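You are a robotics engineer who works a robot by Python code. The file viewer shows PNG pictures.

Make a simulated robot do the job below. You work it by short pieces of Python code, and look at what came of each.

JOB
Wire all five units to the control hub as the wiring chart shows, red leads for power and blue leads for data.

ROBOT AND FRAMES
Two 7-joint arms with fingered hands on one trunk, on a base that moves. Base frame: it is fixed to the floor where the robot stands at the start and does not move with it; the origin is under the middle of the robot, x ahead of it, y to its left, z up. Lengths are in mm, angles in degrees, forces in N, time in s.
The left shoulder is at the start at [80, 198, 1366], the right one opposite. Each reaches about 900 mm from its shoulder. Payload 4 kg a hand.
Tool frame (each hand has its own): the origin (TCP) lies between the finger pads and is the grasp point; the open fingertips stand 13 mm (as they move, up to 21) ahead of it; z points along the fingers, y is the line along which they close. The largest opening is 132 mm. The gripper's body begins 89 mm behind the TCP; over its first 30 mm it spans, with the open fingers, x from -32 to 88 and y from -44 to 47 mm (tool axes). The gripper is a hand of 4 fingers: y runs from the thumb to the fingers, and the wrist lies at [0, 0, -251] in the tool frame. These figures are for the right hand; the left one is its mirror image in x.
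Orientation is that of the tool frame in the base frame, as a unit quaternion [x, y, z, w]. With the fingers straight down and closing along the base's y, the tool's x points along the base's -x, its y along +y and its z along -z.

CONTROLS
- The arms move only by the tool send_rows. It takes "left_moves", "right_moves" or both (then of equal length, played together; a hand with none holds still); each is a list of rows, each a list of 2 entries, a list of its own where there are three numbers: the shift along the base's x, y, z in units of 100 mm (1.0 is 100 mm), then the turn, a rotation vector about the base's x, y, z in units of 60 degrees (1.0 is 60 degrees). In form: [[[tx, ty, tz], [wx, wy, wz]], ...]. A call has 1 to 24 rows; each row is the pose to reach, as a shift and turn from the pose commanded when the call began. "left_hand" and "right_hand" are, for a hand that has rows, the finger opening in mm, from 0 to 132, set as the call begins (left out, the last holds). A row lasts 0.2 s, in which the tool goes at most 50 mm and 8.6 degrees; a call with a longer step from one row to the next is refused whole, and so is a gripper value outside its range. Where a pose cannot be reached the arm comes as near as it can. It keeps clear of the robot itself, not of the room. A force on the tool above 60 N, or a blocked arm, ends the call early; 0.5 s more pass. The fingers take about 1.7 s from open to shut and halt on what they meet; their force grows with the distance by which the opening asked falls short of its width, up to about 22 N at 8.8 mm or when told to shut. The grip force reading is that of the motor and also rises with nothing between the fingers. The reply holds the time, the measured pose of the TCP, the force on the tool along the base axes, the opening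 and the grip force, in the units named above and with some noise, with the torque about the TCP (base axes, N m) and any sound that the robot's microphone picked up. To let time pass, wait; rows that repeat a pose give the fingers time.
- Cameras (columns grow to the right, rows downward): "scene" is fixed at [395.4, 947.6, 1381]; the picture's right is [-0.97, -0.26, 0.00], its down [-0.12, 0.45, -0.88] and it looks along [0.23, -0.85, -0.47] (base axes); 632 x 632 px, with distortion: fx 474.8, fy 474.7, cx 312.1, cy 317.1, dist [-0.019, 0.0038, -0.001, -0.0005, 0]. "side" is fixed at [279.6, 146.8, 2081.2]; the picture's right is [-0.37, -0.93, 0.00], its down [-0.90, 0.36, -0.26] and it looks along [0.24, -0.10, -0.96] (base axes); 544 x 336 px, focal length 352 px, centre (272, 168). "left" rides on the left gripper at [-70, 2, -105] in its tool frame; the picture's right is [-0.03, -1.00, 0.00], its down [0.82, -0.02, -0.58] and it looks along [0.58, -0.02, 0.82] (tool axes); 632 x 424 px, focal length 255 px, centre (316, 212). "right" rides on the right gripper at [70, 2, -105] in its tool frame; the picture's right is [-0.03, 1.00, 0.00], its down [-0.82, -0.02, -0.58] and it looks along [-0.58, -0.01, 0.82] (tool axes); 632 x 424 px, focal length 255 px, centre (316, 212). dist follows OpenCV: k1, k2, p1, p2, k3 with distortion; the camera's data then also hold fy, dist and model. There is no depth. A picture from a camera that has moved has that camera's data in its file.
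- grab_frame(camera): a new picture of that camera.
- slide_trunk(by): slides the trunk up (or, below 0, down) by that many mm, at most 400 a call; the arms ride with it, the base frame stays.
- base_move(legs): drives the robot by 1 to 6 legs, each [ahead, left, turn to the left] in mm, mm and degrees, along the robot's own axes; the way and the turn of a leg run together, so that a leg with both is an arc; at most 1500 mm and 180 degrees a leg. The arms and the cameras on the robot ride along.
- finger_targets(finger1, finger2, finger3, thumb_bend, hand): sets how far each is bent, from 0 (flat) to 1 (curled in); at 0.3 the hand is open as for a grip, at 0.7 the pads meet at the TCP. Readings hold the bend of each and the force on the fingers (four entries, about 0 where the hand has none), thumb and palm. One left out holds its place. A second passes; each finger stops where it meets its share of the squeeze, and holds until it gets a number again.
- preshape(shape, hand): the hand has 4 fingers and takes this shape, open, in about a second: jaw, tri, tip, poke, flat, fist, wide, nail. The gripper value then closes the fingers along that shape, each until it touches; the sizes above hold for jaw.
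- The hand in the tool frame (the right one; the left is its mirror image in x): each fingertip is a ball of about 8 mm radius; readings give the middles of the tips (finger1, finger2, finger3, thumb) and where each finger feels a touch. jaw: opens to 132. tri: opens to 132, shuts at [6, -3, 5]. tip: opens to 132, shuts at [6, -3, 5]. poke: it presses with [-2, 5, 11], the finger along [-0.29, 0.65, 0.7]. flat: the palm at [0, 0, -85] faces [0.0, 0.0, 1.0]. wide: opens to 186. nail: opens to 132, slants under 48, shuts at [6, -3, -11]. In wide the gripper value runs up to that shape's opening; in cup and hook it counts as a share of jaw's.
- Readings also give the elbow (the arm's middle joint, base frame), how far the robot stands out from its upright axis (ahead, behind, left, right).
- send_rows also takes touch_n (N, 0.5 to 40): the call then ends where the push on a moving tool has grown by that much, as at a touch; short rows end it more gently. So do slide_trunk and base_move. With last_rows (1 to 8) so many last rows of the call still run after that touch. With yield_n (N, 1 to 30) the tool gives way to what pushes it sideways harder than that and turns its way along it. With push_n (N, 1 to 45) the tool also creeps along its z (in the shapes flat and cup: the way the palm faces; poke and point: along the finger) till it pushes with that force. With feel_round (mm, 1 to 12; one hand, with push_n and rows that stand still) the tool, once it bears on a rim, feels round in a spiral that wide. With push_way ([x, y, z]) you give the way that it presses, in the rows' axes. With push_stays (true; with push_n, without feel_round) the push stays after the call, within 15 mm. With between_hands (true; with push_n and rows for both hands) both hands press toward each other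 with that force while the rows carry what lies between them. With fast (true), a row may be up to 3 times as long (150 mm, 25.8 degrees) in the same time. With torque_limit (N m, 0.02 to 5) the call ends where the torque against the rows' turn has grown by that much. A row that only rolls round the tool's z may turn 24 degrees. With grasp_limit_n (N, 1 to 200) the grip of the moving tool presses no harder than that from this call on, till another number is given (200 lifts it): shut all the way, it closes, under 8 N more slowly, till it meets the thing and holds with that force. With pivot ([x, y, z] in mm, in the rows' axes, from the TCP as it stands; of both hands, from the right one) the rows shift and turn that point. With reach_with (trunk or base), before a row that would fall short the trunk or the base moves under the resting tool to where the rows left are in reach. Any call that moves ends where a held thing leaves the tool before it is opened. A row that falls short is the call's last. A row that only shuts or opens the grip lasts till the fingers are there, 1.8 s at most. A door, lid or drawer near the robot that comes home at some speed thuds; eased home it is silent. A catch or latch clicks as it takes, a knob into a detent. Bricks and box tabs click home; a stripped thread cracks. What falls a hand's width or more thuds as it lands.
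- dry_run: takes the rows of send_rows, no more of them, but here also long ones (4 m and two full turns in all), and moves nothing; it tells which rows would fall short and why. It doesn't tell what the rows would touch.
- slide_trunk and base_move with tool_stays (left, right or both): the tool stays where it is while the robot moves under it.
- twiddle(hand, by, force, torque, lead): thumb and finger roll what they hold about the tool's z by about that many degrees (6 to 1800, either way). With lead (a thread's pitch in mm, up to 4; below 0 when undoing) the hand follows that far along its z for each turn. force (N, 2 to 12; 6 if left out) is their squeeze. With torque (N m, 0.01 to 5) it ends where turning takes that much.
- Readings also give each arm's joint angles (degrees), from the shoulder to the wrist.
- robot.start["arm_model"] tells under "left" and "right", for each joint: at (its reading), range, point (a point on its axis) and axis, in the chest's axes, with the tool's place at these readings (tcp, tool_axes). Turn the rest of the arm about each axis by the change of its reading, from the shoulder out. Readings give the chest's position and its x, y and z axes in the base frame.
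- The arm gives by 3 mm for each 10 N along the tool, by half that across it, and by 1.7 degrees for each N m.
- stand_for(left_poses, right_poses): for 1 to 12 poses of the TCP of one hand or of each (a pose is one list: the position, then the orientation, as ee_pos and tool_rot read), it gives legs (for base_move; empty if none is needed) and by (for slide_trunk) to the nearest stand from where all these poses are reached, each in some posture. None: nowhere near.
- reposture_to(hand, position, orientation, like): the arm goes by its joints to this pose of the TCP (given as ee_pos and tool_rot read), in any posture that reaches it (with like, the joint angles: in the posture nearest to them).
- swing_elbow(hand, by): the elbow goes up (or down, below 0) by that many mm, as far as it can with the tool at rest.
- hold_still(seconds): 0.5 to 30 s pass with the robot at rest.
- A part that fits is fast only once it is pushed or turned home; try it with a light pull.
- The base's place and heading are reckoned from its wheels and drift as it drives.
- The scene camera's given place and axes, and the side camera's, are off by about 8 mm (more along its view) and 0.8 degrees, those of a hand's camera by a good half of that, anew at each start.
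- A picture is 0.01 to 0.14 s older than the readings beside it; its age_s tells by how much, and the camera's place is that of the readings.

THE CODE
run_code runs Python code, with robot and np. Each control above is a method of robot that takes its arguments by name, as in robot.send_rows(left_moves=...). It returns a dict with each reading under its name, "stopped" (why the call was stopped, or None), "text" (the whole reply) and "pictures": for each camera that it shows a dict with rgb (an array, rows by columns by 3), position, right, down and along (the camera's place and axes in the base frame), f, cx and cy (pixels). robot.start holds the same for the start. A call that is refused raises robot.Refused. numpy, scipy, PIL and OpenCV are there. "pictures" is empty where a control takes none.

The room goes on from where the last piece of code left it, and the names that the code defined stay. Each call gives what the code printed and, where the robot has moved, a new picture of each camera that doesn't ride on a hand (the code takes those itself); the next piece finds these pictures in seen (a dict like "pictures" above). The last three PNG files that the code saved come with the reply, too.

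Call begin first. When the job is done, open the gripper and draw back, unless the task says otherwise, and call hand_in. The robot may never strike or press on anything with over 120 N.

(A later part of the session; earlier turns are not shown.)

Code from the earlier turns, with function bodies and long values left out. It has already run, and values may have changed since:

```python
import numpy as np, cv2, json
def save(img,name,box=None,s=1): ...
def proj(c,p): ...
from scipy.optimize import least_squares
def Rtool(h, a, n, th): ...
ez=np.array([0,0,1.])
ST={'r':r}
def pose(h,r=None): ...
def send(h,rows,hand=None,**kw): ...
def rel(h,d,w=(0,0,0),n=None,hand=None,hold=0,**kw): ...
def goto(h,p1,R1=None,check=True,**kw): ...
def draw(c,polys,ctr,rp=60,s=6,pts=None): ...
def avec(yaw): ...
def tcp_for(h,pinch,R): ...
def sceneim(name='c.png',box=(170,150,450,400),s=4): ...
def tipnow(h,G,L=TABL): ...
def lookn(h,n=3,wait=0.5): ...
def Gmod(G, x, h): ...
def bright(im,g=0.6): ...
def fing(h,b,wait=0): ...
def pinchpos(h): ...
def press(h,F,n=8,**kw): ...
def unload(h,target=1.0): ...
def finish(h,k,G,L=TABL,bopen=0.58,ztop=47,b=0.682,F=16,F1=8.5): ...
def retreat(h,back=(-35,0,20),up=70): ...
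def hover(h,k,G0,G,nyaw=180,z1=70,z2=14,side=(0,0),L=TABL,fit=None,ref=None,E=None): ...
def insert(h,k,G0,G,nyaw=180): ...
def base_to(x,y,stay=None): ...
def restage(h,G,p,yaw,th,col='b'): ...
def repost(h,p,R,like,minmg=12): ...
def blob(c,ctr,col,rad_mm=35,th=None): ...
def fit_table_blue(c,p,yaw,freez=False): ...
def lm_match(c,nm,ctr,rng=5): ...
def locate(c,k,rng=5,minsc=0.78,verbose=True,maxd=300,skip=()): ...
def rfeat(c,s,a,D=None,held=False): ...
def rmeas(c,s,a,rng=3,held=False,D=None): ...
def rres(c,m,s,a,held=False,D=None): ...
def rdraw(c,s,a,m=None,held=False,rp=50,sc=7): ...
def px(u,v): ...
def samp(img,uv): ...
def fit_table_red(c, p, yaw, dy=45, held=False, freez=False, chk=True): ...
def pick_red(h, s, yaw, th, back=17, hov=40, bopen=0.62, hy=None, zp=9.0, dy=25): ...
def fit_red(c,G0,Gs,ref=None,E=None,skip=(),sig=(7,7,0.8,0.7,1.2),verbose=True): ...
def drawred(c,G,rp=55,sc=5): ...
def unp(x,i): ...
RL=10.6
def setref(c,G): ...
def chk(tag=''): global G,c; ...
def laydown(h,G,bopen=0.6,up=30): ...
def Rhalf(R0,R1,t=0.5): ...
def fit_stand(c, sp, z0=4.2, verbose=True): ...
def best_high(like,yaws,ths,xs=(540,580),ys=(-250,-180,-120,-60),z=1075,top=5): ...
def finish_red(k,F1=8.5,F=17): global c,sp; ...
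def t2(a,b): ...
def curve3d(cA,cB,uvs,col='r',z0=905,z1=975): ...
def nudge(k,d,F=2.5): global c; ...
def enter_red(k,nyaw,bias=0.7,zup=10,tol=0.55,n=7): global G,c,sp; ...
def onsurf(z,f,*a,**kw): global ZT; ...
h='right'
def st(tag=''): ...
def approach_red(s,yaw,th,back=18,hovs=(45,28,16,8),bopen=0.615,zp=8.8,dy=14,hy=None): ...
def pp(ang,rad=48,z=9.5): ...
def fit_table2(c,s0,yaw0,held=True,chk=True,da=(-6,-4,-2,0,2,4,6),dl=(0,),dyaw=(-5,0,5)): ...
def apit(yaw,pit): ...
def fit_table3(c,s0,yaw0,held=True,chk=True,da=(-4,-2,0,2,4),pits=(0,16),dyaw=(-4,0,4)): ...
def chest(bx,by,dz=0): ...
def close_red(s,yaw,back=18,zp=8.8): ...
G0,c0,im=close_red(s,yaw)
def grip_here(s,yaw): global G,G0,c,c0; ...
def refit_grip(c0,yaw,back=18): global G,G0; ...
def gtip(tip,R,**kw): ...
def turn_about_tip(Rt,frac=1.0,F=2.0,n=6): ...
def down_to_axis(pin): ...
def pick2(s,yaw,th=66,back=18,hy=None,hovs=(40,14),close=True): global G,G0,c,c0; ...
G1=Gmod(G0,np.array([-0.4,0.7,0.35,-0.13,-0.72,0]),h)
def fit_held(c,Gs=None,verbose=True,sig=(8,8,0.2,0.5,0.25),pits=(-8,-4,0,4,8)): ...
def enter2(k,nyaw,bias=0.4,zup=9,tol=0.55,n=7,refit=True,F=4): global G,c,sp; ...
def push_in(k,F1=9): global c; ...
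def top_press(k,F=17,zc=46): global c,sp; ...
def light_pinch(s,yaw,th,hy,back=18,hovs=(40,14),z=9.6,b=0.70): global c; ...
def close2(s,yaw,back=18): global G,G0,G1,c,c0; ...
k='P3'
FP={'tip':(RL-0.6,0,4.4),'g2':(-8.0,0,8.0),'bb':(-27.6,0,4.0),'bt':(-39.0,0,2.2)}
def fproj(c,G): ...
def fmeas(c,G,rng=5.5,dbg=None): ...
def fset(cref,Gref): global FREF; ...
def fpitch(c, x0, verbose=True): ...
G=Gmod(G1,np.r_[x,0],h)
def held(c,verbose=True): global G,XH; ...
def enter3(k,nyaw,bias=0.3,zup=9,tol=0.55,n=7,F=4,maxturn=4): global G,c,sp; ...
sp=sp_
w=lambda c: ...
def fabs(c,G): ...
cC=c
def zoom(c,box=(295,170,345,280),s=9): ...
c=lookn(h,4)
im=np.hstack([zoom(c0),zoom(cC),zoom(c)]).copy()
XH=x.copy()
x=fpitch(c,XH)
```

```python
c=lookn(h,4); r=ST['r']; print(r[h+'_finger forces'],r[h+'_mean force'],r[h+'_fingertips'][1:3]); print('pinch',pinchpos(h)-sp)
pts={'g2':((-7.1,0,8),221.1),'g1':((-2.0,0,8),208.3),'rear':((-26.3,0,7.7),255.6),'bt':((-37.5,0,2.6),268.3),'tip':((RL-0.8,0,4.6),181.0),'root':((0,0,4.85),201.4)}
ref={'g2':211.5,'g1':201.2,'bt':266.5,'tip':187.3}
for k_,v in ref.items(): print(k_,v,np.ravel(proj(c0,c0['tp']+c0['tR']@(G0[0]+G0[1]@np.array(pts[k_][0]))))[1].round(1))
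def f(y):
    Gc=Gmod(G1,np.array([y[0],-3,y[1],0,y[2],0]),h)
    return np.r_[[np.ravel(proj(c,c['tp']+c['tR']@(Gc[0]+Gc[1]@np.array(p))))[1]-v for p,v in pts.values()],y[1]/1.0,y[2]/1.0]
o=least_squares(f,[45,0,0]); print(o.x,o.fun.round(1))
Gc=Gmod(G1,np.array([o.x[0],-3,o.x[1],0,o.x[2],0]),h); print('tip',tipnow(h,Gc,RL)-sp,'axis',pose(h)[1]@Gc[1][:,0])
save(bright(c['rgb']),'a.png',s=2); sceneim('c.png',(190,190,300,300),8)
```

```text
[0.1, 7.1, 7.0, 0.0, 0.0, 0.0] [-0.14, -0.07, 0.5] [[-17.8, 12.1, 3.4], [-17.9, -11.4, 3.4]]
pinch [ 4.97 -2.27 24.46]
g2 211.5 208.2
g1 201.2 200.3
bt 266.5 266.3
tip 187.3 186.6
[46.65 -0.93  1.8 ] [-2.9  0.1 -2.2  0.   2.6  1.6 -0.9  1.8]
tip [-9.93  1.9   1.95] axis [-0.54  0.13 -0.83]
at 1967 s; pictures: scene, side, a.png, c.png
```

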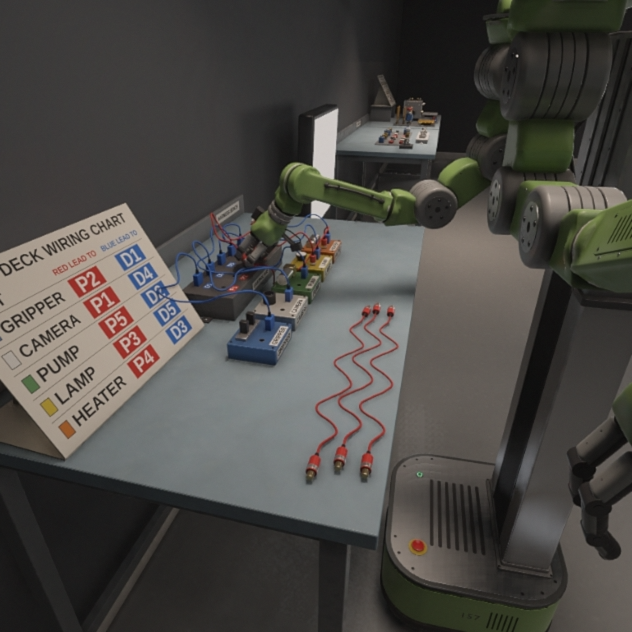

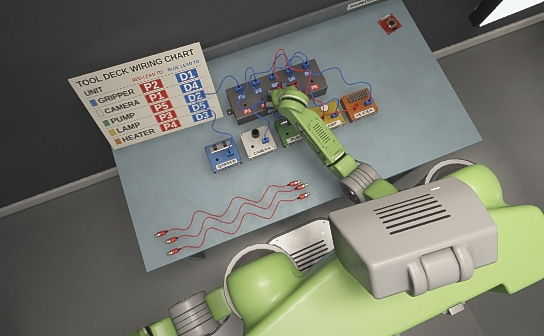

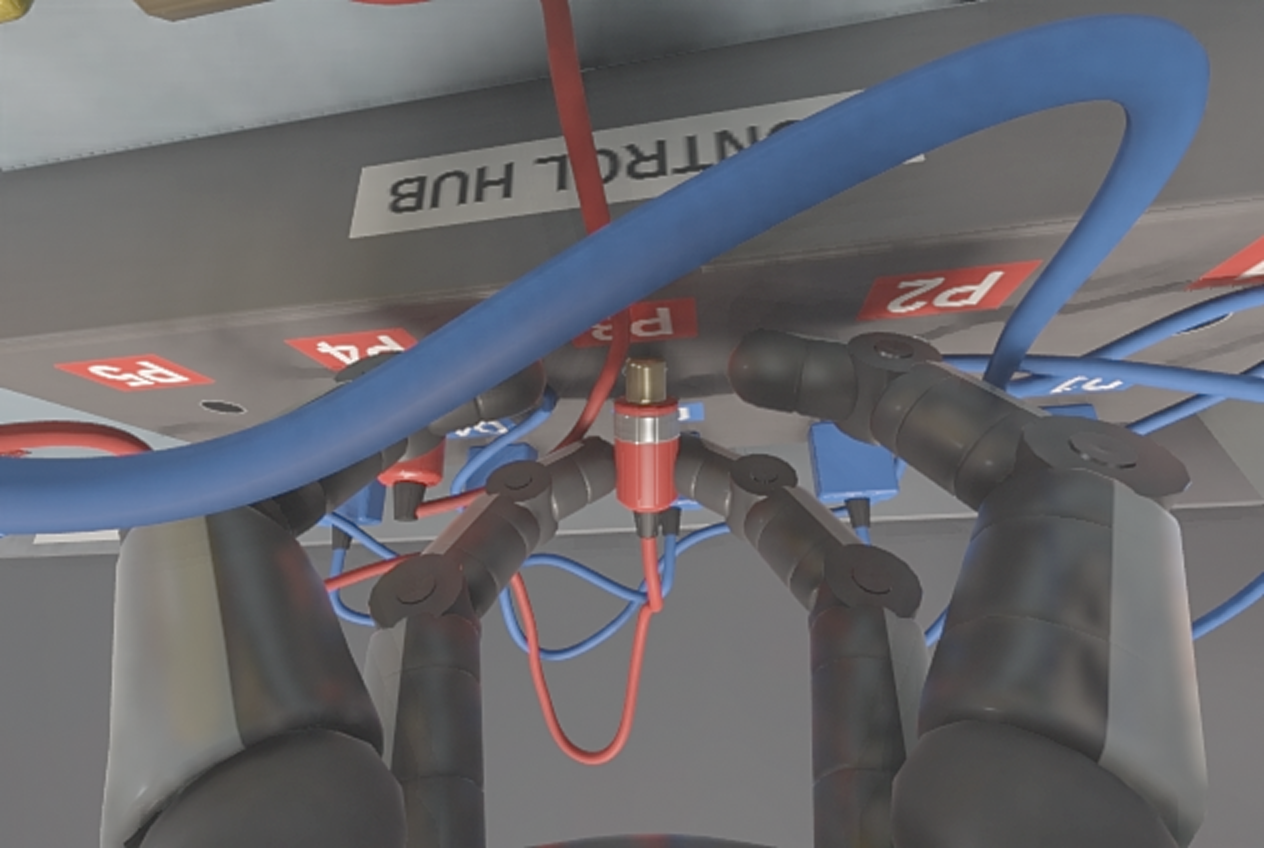

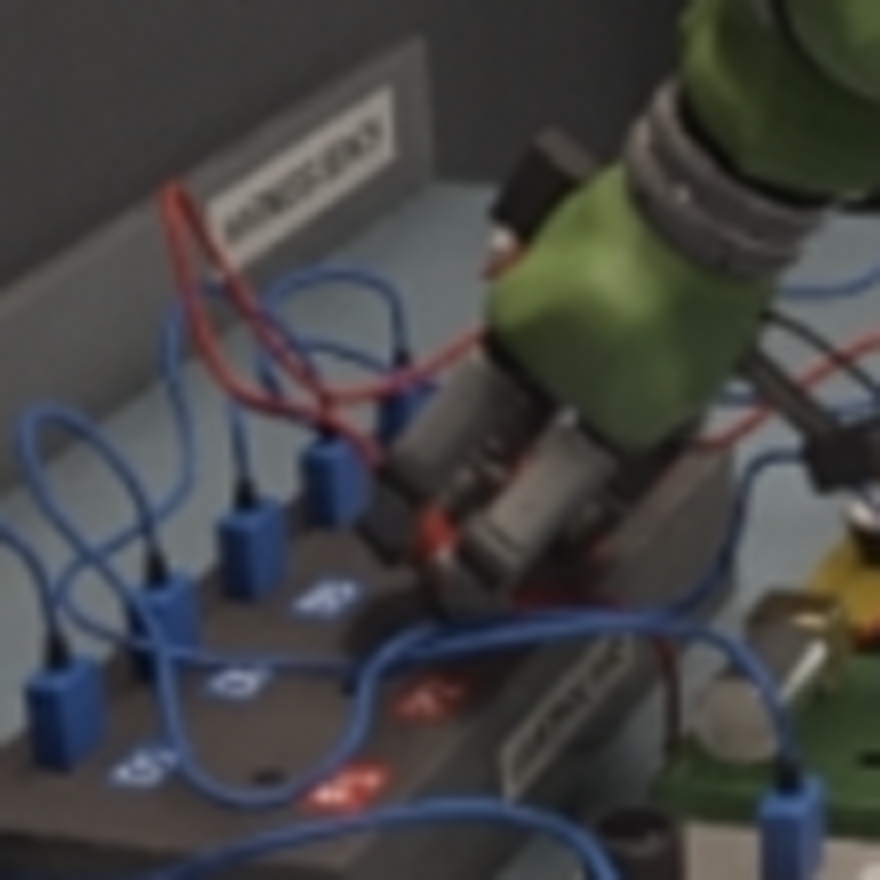

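```python
def Wp(c,Gc,p): return np.ravel(proj(c,c['tp']+c['tR']@(Gc[0]+Gc[1]@np.array(p,float))))
pts={'g2':((-9.1,0,8),221.1),'g1':((-2.5,0,8),208.3),'rear':((-26.6,0,7.7),255.6),'bt':((-37.6,0,2.6),268.3),'tip':((RL-0.5,0,4.4),181.5),'root':((0,0,4.85),201.4)}
sides={'ringl':((-5,8,0),295+110/9),'ringr':((-5,-8,0),295+398/9),'barl':((5,4.85,0),295+163/9),'barr':((5,-4.85,0),295+343/9),'backl':((-24,8,0),295+121/9),'backr':((-24,-8,0),295+381/9)}
print([ (k_,Wp(c0,G0,p)[0].round(1)) for k_,(p,u) in sides.items()],[round(295+u/9,1) for u in (88,352,139,288,90,368)])
def mk(y): return Gmod(G1,np.array([y[0],y[1],y[2],y[3],y[4],0]),h)
def f(y):
    Gc=mk(y)
    return np.r_[[(Wp(c,Gc,p)[1]-v)/0.5 for p,v in pts.values()],[(Wp(c,Gc,p)[0]-(u-0.5))/0.4 for p,u in sides.values()],y[2]/5,y[4]/8]
o=least_squares(f,[45,-3,0,0,4]); print(o.x.round(1),o.fun.round(1))
Gc=mk(o.x); sp_,sy,ob=locate(c,k,skip=(k,)); ax=pose(h)[1]@Gc[1][:,0]; t=tipnow(h,Gc,RL)-sp_
print('tip',t,'axis',ax,'low edge z',t[2]-4.4*np.hypot(*ax[:2]),'pinch',pinchpos(h)-sp_)
tp=np.array(ST['r'][h+'_fingertips'][1:3]).mean(0); print('pinch in plug frame',Gc[1].T@(tp-Gc[0]))
p_,R=pose(h); print((p_+np.array(ST['r'][h+'_fingertips'])@R.T-sp_).round(1))
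im=draw(c,[],sp_+[0,0,12],60,7); save(bright(im),'a.png'); print(proj(c,sp_))
```

```text
[('ringl', np.float64(304.8)), ('ringr', np.float64(333.0)), ('barl', np.float64(310.0)), ('barr', np.float64(326.5)), ('backl', np.float64(305.2)), ('backr', np.float64(335.3))] [304.8, 334.1, 310.4, 327.0, 305.0, 335.9]
[48.3 -2.4  1.  -1.5  6. ] [ 1.2  0.5 -2.5  0.9 -1.   0.8  0.4 -1.   0.8 -0.4 -1.5  1.7  0.2  0.7]
sock P3 off [ -2.67 -25.06  -0.92  -2.25] P5:0.88 LP5:0.95 res 0.4
tip [-14.45   3.63   3.67] axis [-0.57  0.13 -0.81] low edge z 1.1072164445133952 pinch [ 5.32 -2.64 24.84]
pinch in plug frame [-19.01   1.6   -2.79]
[[-27.8  30.9  17.6]
 [  6.3   9.5  26.1]
 [  2.4 -13.7  26. ]
 [-37.5 -22.4  16.5]]
[320.42 184.52]
at 1967 s; pictures: a.png
```

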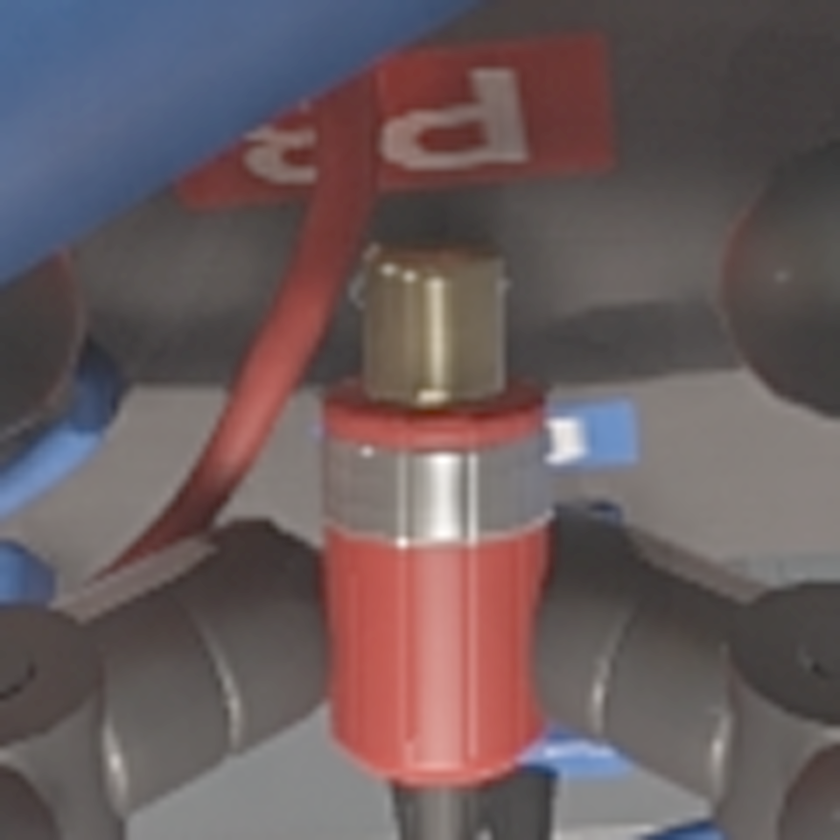

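```python
sp=sp_; G=Gc
rows=[[np.array(d)/100,np.zeros(3)] for d in ([1,-0.3,2.5],[5,-1.5,2.5],[9,-2.6,1.2])]
r=send(h,rows); c=lookn(h,3); r=ST['r']; print(r[h+'_finger forces'],r[h+'_mean force'],r[h+'_fingertips'][1:3]); print('pinch',pinchpos(h)-sp,'tip',tipnow(h,G,RL)-sp)
sp_,sy,ob=locate(c,k,skip=(k,)); print(proj(c,sp_)); save(zoom(c,(285,160,355,280),8),'a.png')
```

```text
[0.0, 7.1, 7.0, 0.0, 0.0, 0.0] [0.16, 0.19, -0.17] [[-17.8, 12.1, 3.4], [-17.9, -11.4, 3.4]]
pinch [14.42 -5.54 26.44] tip [-5.35  0.73  5.27]
sock P3 off [ -3.23 -23.78   0.06  -2.25] LD1:0.93 LP3:0.88 res 0.5
[325.09 174.81]
at 1968 s; pictures: scene, side, a.png
```

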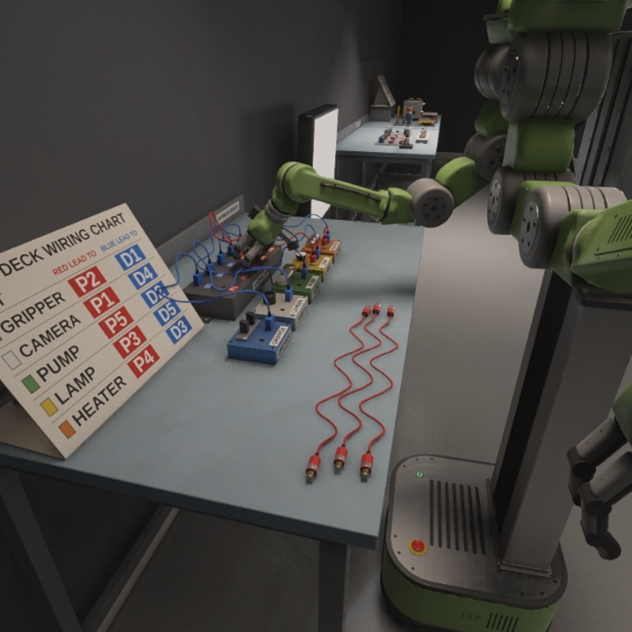

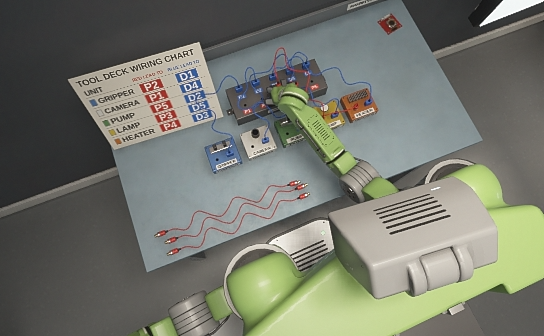

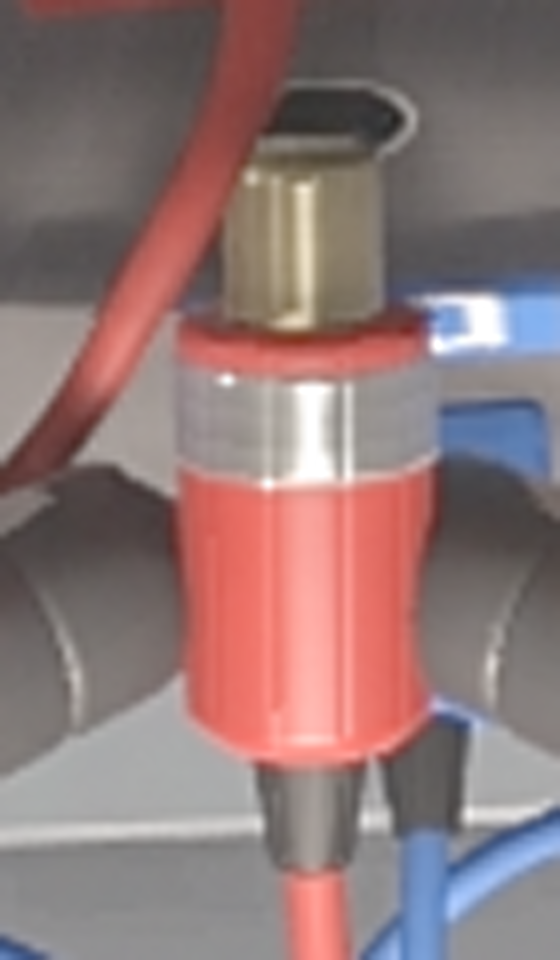

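```python
l_=np.cross(avec(170),ez); print(l_)
r=rel(h,1.2*l_-1.5*avec(170)+[0,0,-3.6],n=4,touch_n=1.5); c=lookn(h,3); r=ST['r']; print(r[h+'_finger forces'],r[h+'_mean force'],r[h+'_fingertips'][1:3]); print('pinch',pinchpos(h)-sp,'tip',tipnow(h,G,RL)-sp)
sp_,sy,ob=locate(c,k,skip=(k,)); print(proj(c,sp_)); save(zoom(c,(285,160,355,280),8),'a.png')
```

```text
[ 0.17  0.98 -0.  ]
[0.1, 8.4, 7.2, 0.1, 0.0, 0.0] [0.32, 0.26, 1.59] [[-18.5, 12.9, 3.9], [-17.9, -11.4, 3.4]]
pinch [17.1  -4.88 23.48] tip [-2.61  1.41  2.26]
sock P3 off [ -2.32 -25.44  -0.53  -2.23]  res None
[320.12 177.99]
at 1971 s; pictures: scene, side, a.png
```

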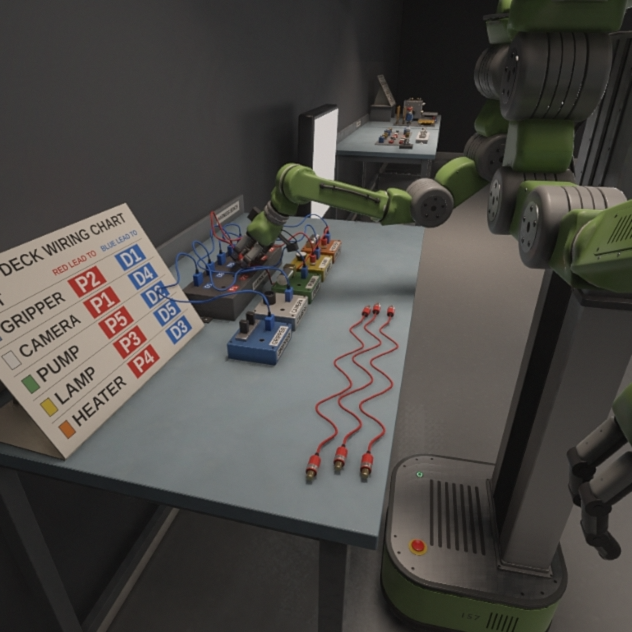

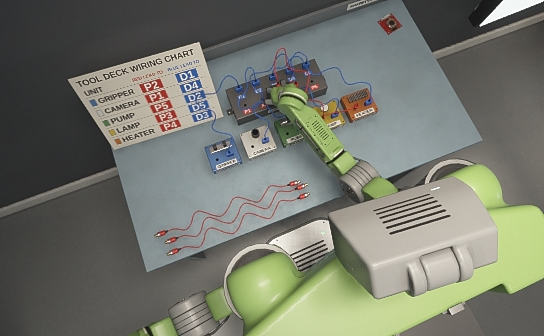

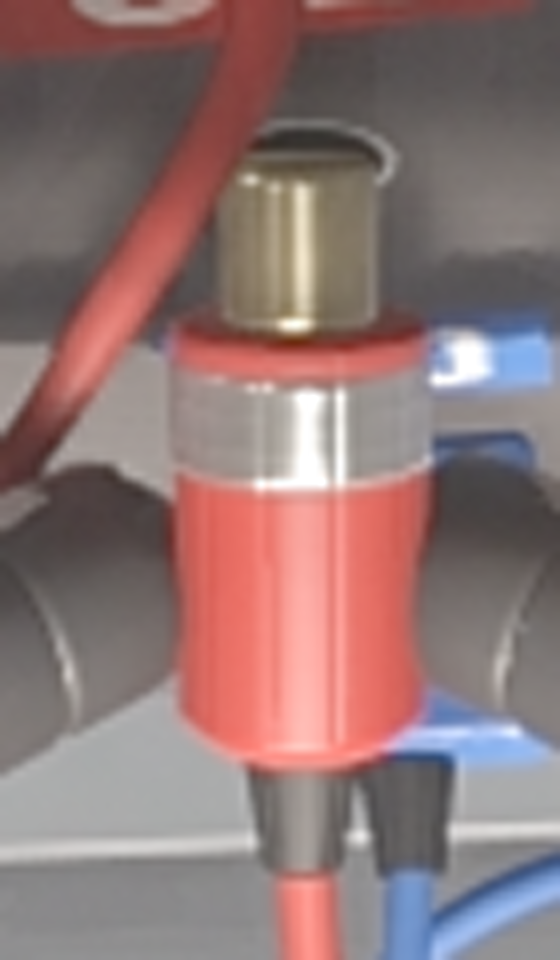

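```python
def slide_push(d,F=2.0,n=5,hold=2):
    d=np.array(d,float); rows=[[d*(i/n)/100,np.zeros(3)] for i in range(1,n+1)]; rows+=[rows[-1]]*hold
    r=send(h,rows,push_n=F,push_way=[0,0,-1]); 
    if r['stopped']: print(r['stopped'])
def stat():
    global c
    c=lookn(h,3); r=ST['r']; print('pinch',(pinchpos(h)-sp).round(1),r[h+'_finger forces'][:4],r[h+'_mean force'],r[h+'_fingertips'][1:3]); return zoom(c,(285,160,355,280),6)
ims=[]
for i in range(2):
    slide_push(4.5*avec(170)+0.3*l_+[0,0,2.2]); ims.append(stat())
save(np.hstack(ims),'a.png')
```

```text
pinch [13.9 -4.4 24.3] [0.0, 7.8, 7.3, 0.0] [2.67, -0.33, 3.11] [[-18.5, 12.9, 3.9], [-17.9, -11.4, 3.4]]
pinch [ 8.7 -4.3 25.2] [0.0, 7.6, 7.7, 0.1] [2.17, -0.24, 2.4] [[-18.5, 12.9, 3.9], [-17.9, -11.4, 3.4]]
at 1976 s; pictures: scene, side, a.png
```

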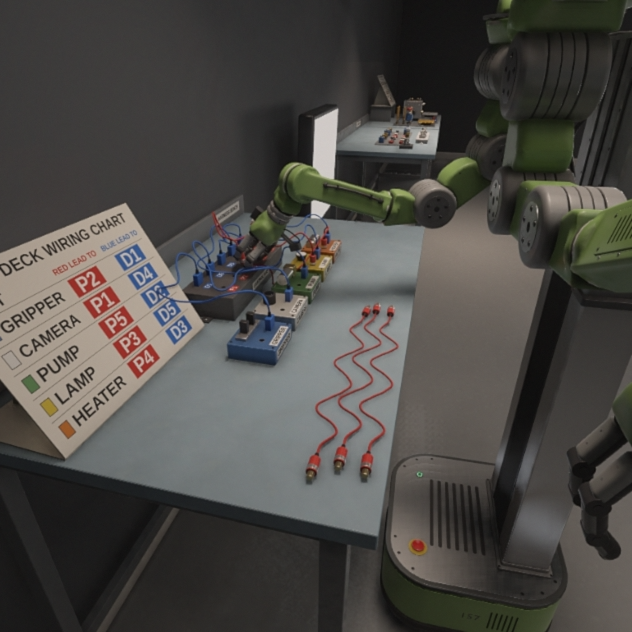

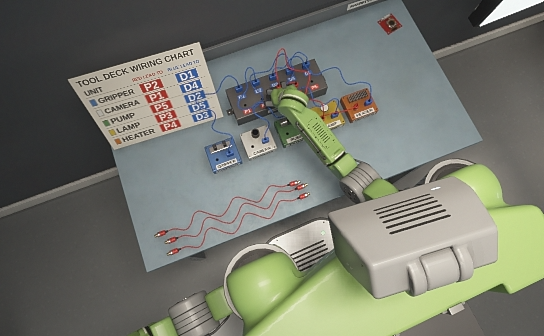

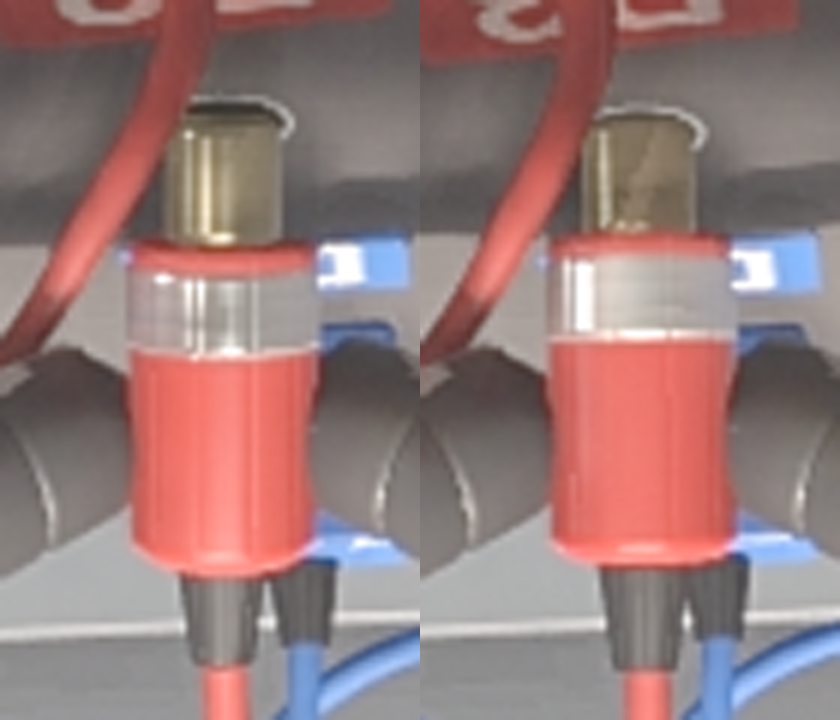

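```python
ims=[]
for i in range(2):
    slide_push(3.8*avec(170)+0.8*l_+[0,0,0.5]); ims.append(stat())
save(np.hstack(ims),'a.png'); sceneim('c.png',(205,215,295,295),10)
```

```text
pinch [ 5.5 -1.8 26.4] [0.0, 7.3, 7.6, 0.0] [1.59, -0.73, 2.44] [[-18.5, 12.9, 3.9], [-18.5, -13.3, 4.2]]
pinch [ 0.6 -0.4 25.8] [0.0, 7.2, 7.7, 0.0] [1.06, -1.06, 1.57] [[-18.5, 12.9, 3.9], [-18.5, -13.3, 4.2]]
at 1981 s; pictures: scene, side, a.png, c.png
```

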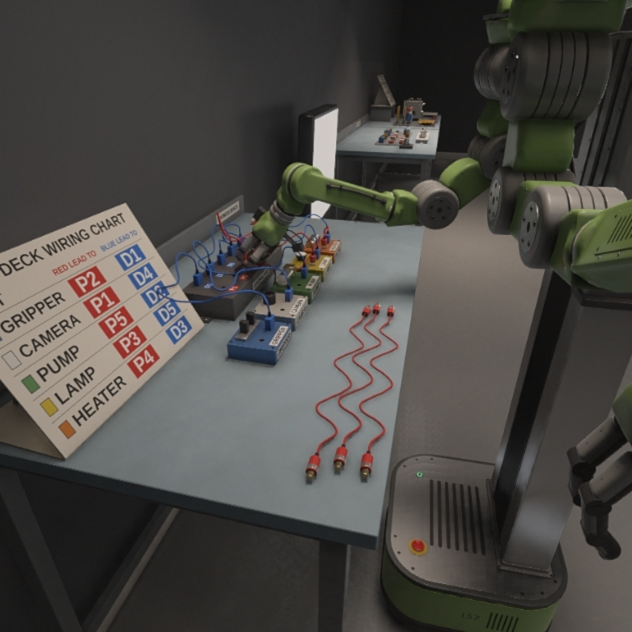

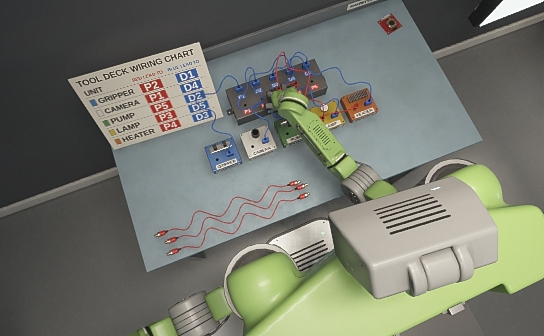

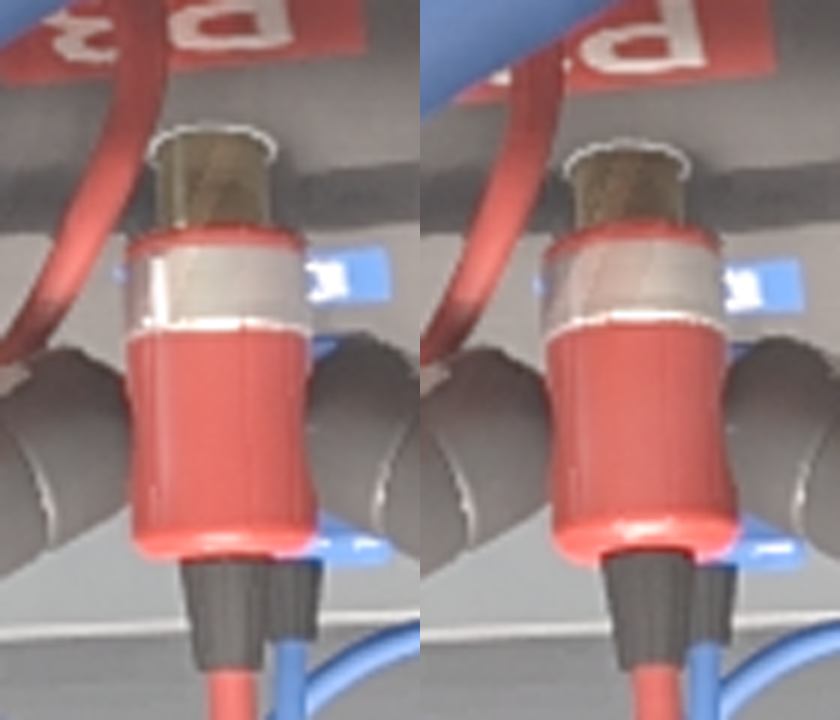

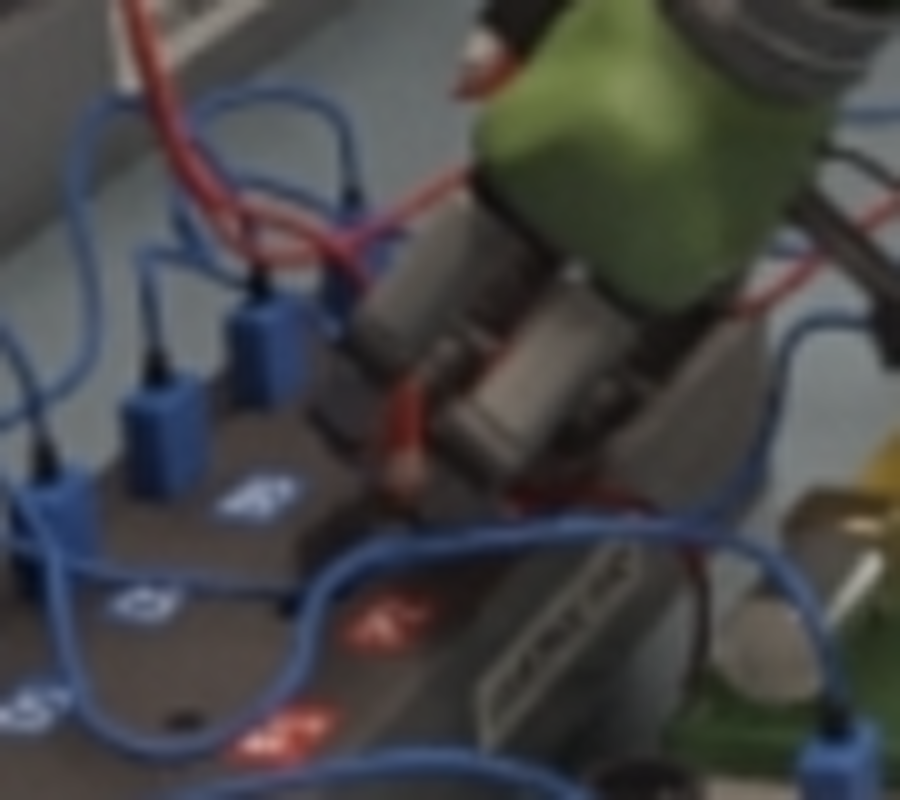

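```python
ims=[]
for F in (5,9):
    press(h,F,n=8); ims.append(stat())
save(np.hstack(ims),'a.png')
```

```text
press 5 None ['stops so far: 1']
pinch [ 1.7  0.7 24.1] [0.1, 7.4, 7.7, 0.0] [0.9, -0.4, 3.98] [[-18.5, 12.9, 3.9], [-18.5, -13.3, 4.2]]
  press 9 None ['stops so far: 1']
pinch [ 2.8 -0.5 20.6] [0.1, 8.1, 8.6, 0.1] [0.84, -0.56, 8.48] [[-18.5, 12.9, 3.9], [-17.8, -12.3, 3.0]]
at 1985 s; pictures: scene, side, a.png
```

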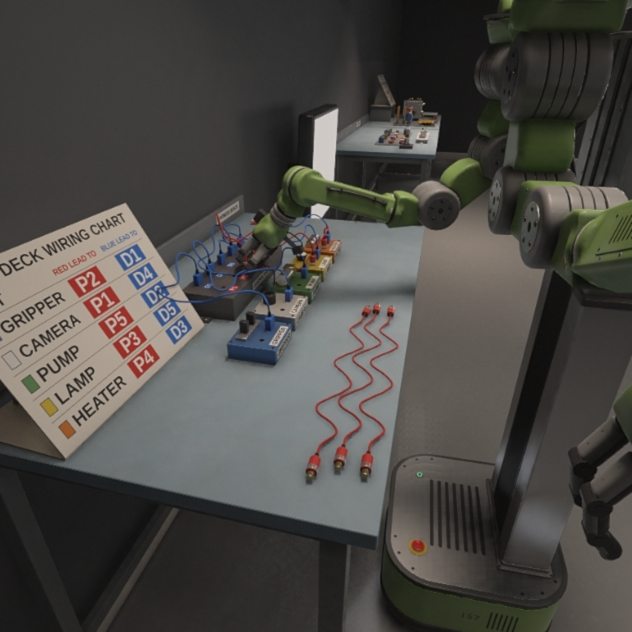

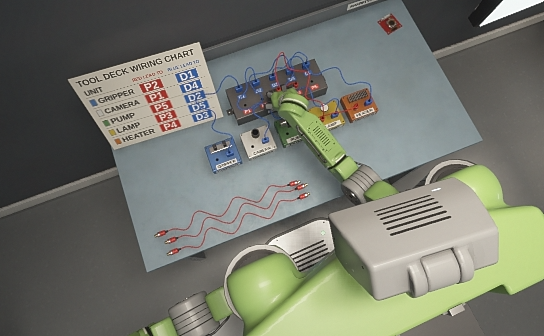

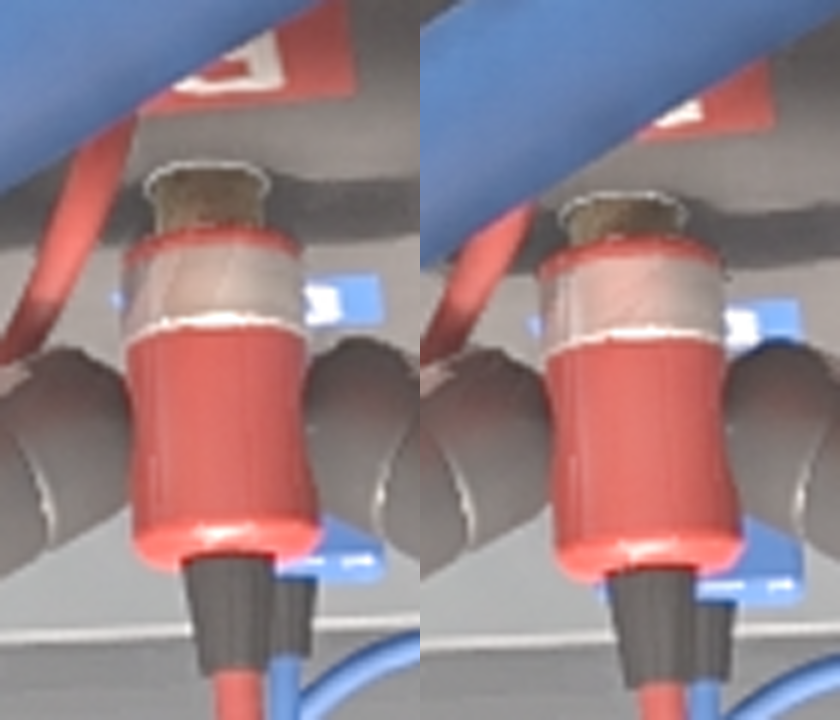

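```python
unload(h); fing(h,0.665); fing(h,0.62,0.5); i1=stat()
R=Rtool(h,-ez,avec(170),64); goto(h,tcp_for(h,sp+[0,0,46],R),R,step=6,astep=2.5,touch_n=2); i2=stat(); save(np.hstack([i1,i2]),'b.png')
top_press(k); sceneim('c.png',(170,150,350,330),5)
```

```text
pinch [ 2.4 -0.1 21.4] [0.0, 0.0, 0.0, 0.0] [-0.26, -0.22, 0.06] [[-18.0, 22.1, 5.4], [-17.6, -20.6, 4.4]]
pinch [ 0.3  0.  45.3] [0.1, 0.0, 0.0, 0.1] [0.23, 0.49, 0.15] [[-18.0, 22.1, 5.4], [-17.6, -20.6, 4.4]]
  standing [0.2 0.4 5. ] res [-0.4  0.1 -0.5  0.  -1.4  0.1 -0.4  0.2 -0.  -0.1  0.4]
  stand [0.17 0.43 4.99]
  over top [-1.27 -1.71 45.29]
  over top [-1.67 -1.71 45.19]
  press 5 stopped in row 5 (right hand): the held thing left the tool; the commanded pose is now the measured one ['stops so far: 1', 'stopped in row 5 (right hand): the held thing left the tool; the commanded pose is now the measured one']
  pinch [ 0.83 -0.51 41.2 ]
  press 17 None ['heard: snap', 'stops so far: 1']
  pinch [ 1.13 -2.12 31.08] [0.0, 2.2, 15.2, 0.0, 0.0, 0.0] [0.68, -6.61, 15.75]
STOPPED stopped in row 2 (right hand): the held thing left the tool; the commanded pose is now the measured one
STOPPED stopped in row 2 (right hand): the held thing left the tool; the commanded pose is now the measured one
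  standing [-0.6 -1.3  0. ] res [-0.4 -0.   0.   0.  -1.2 -0.   0.1  0.1  0.2 -0.2  1. ]
seated True
at 2011 s; pictures: scene, side, b.png, a.png, c.png
```

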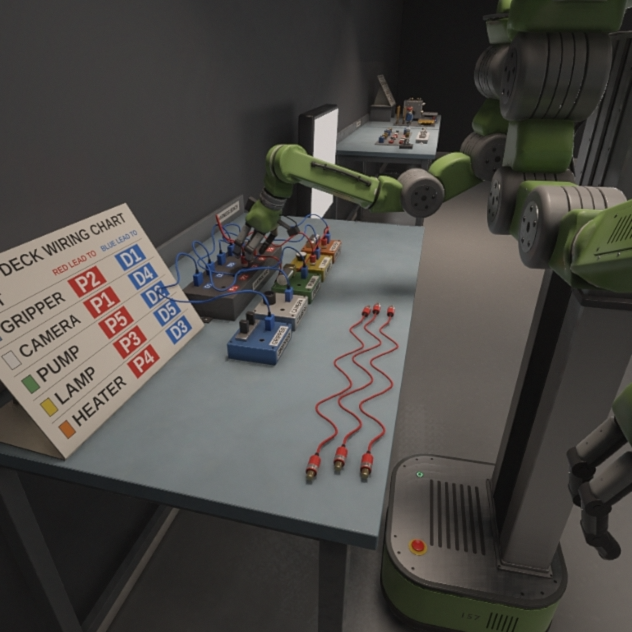

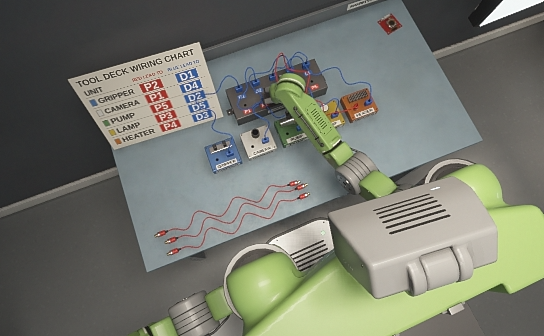

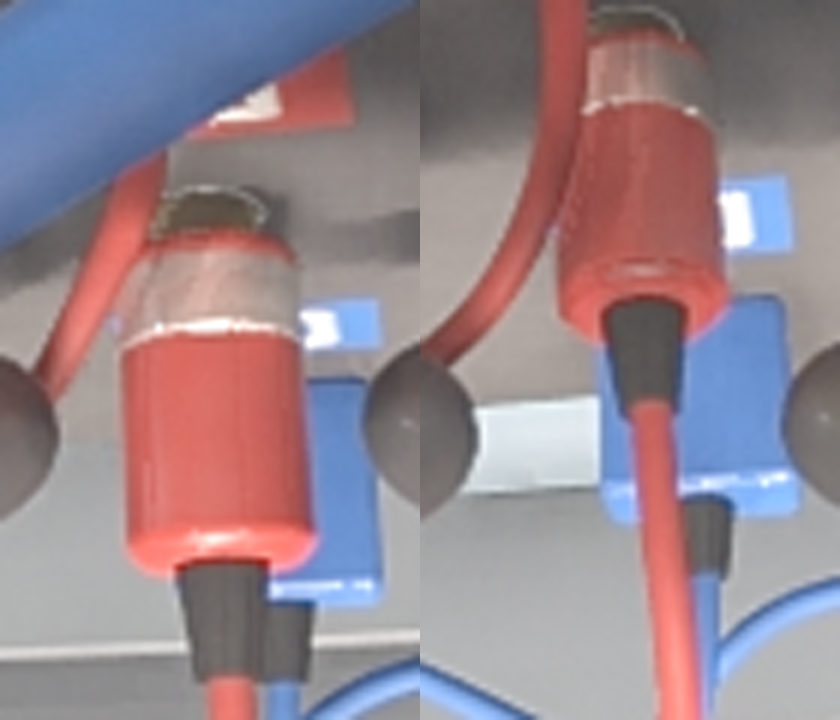

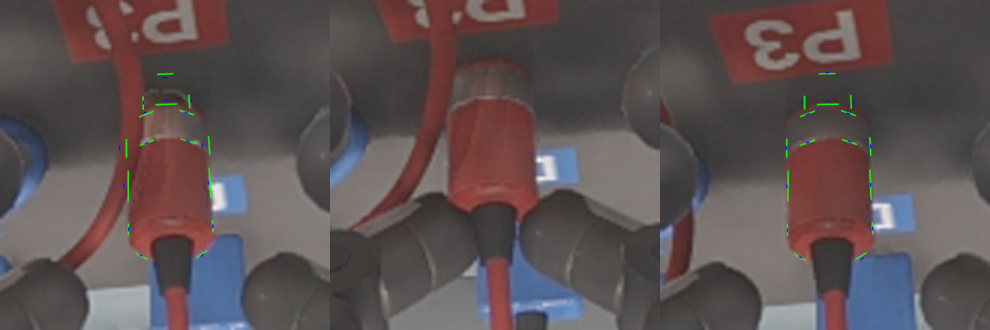

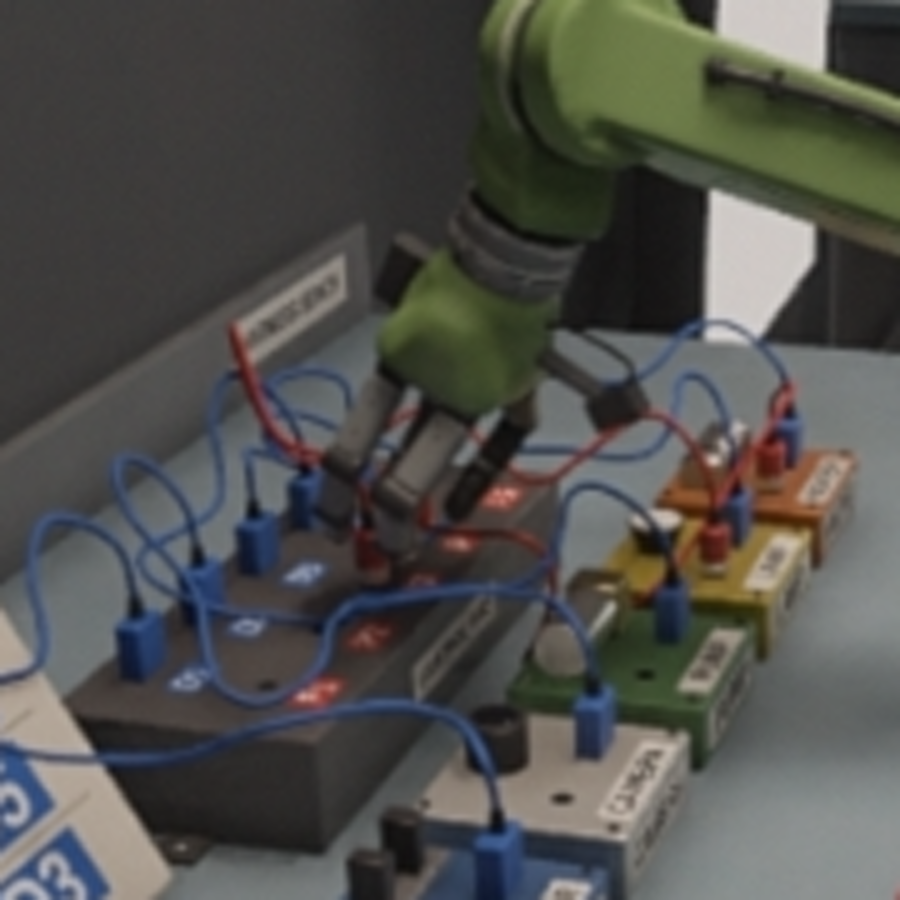

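```python
rel(h,32*avec(170)+[0,0,10],n=6,touch_n=2); c=lookn(h,2); i1=bright(c['rgb']); sceneim('b.png',(170,150,350,330),5)
rel(h,[0,5,30],n=5,touch_n=2); c=lookn(h,2); st()
save(np.vstack([i1,bright(c['rgb'])]),'a.png',s=1.5); sceneim('c.png',(170,150,350,330),5)
```

```text
[ 783. -104.  985.] ff [0.0, 0.1, 0.0, 0.0] F None None
at 2015 s; pictures: scene, side, b.png, a.png, c.png
```

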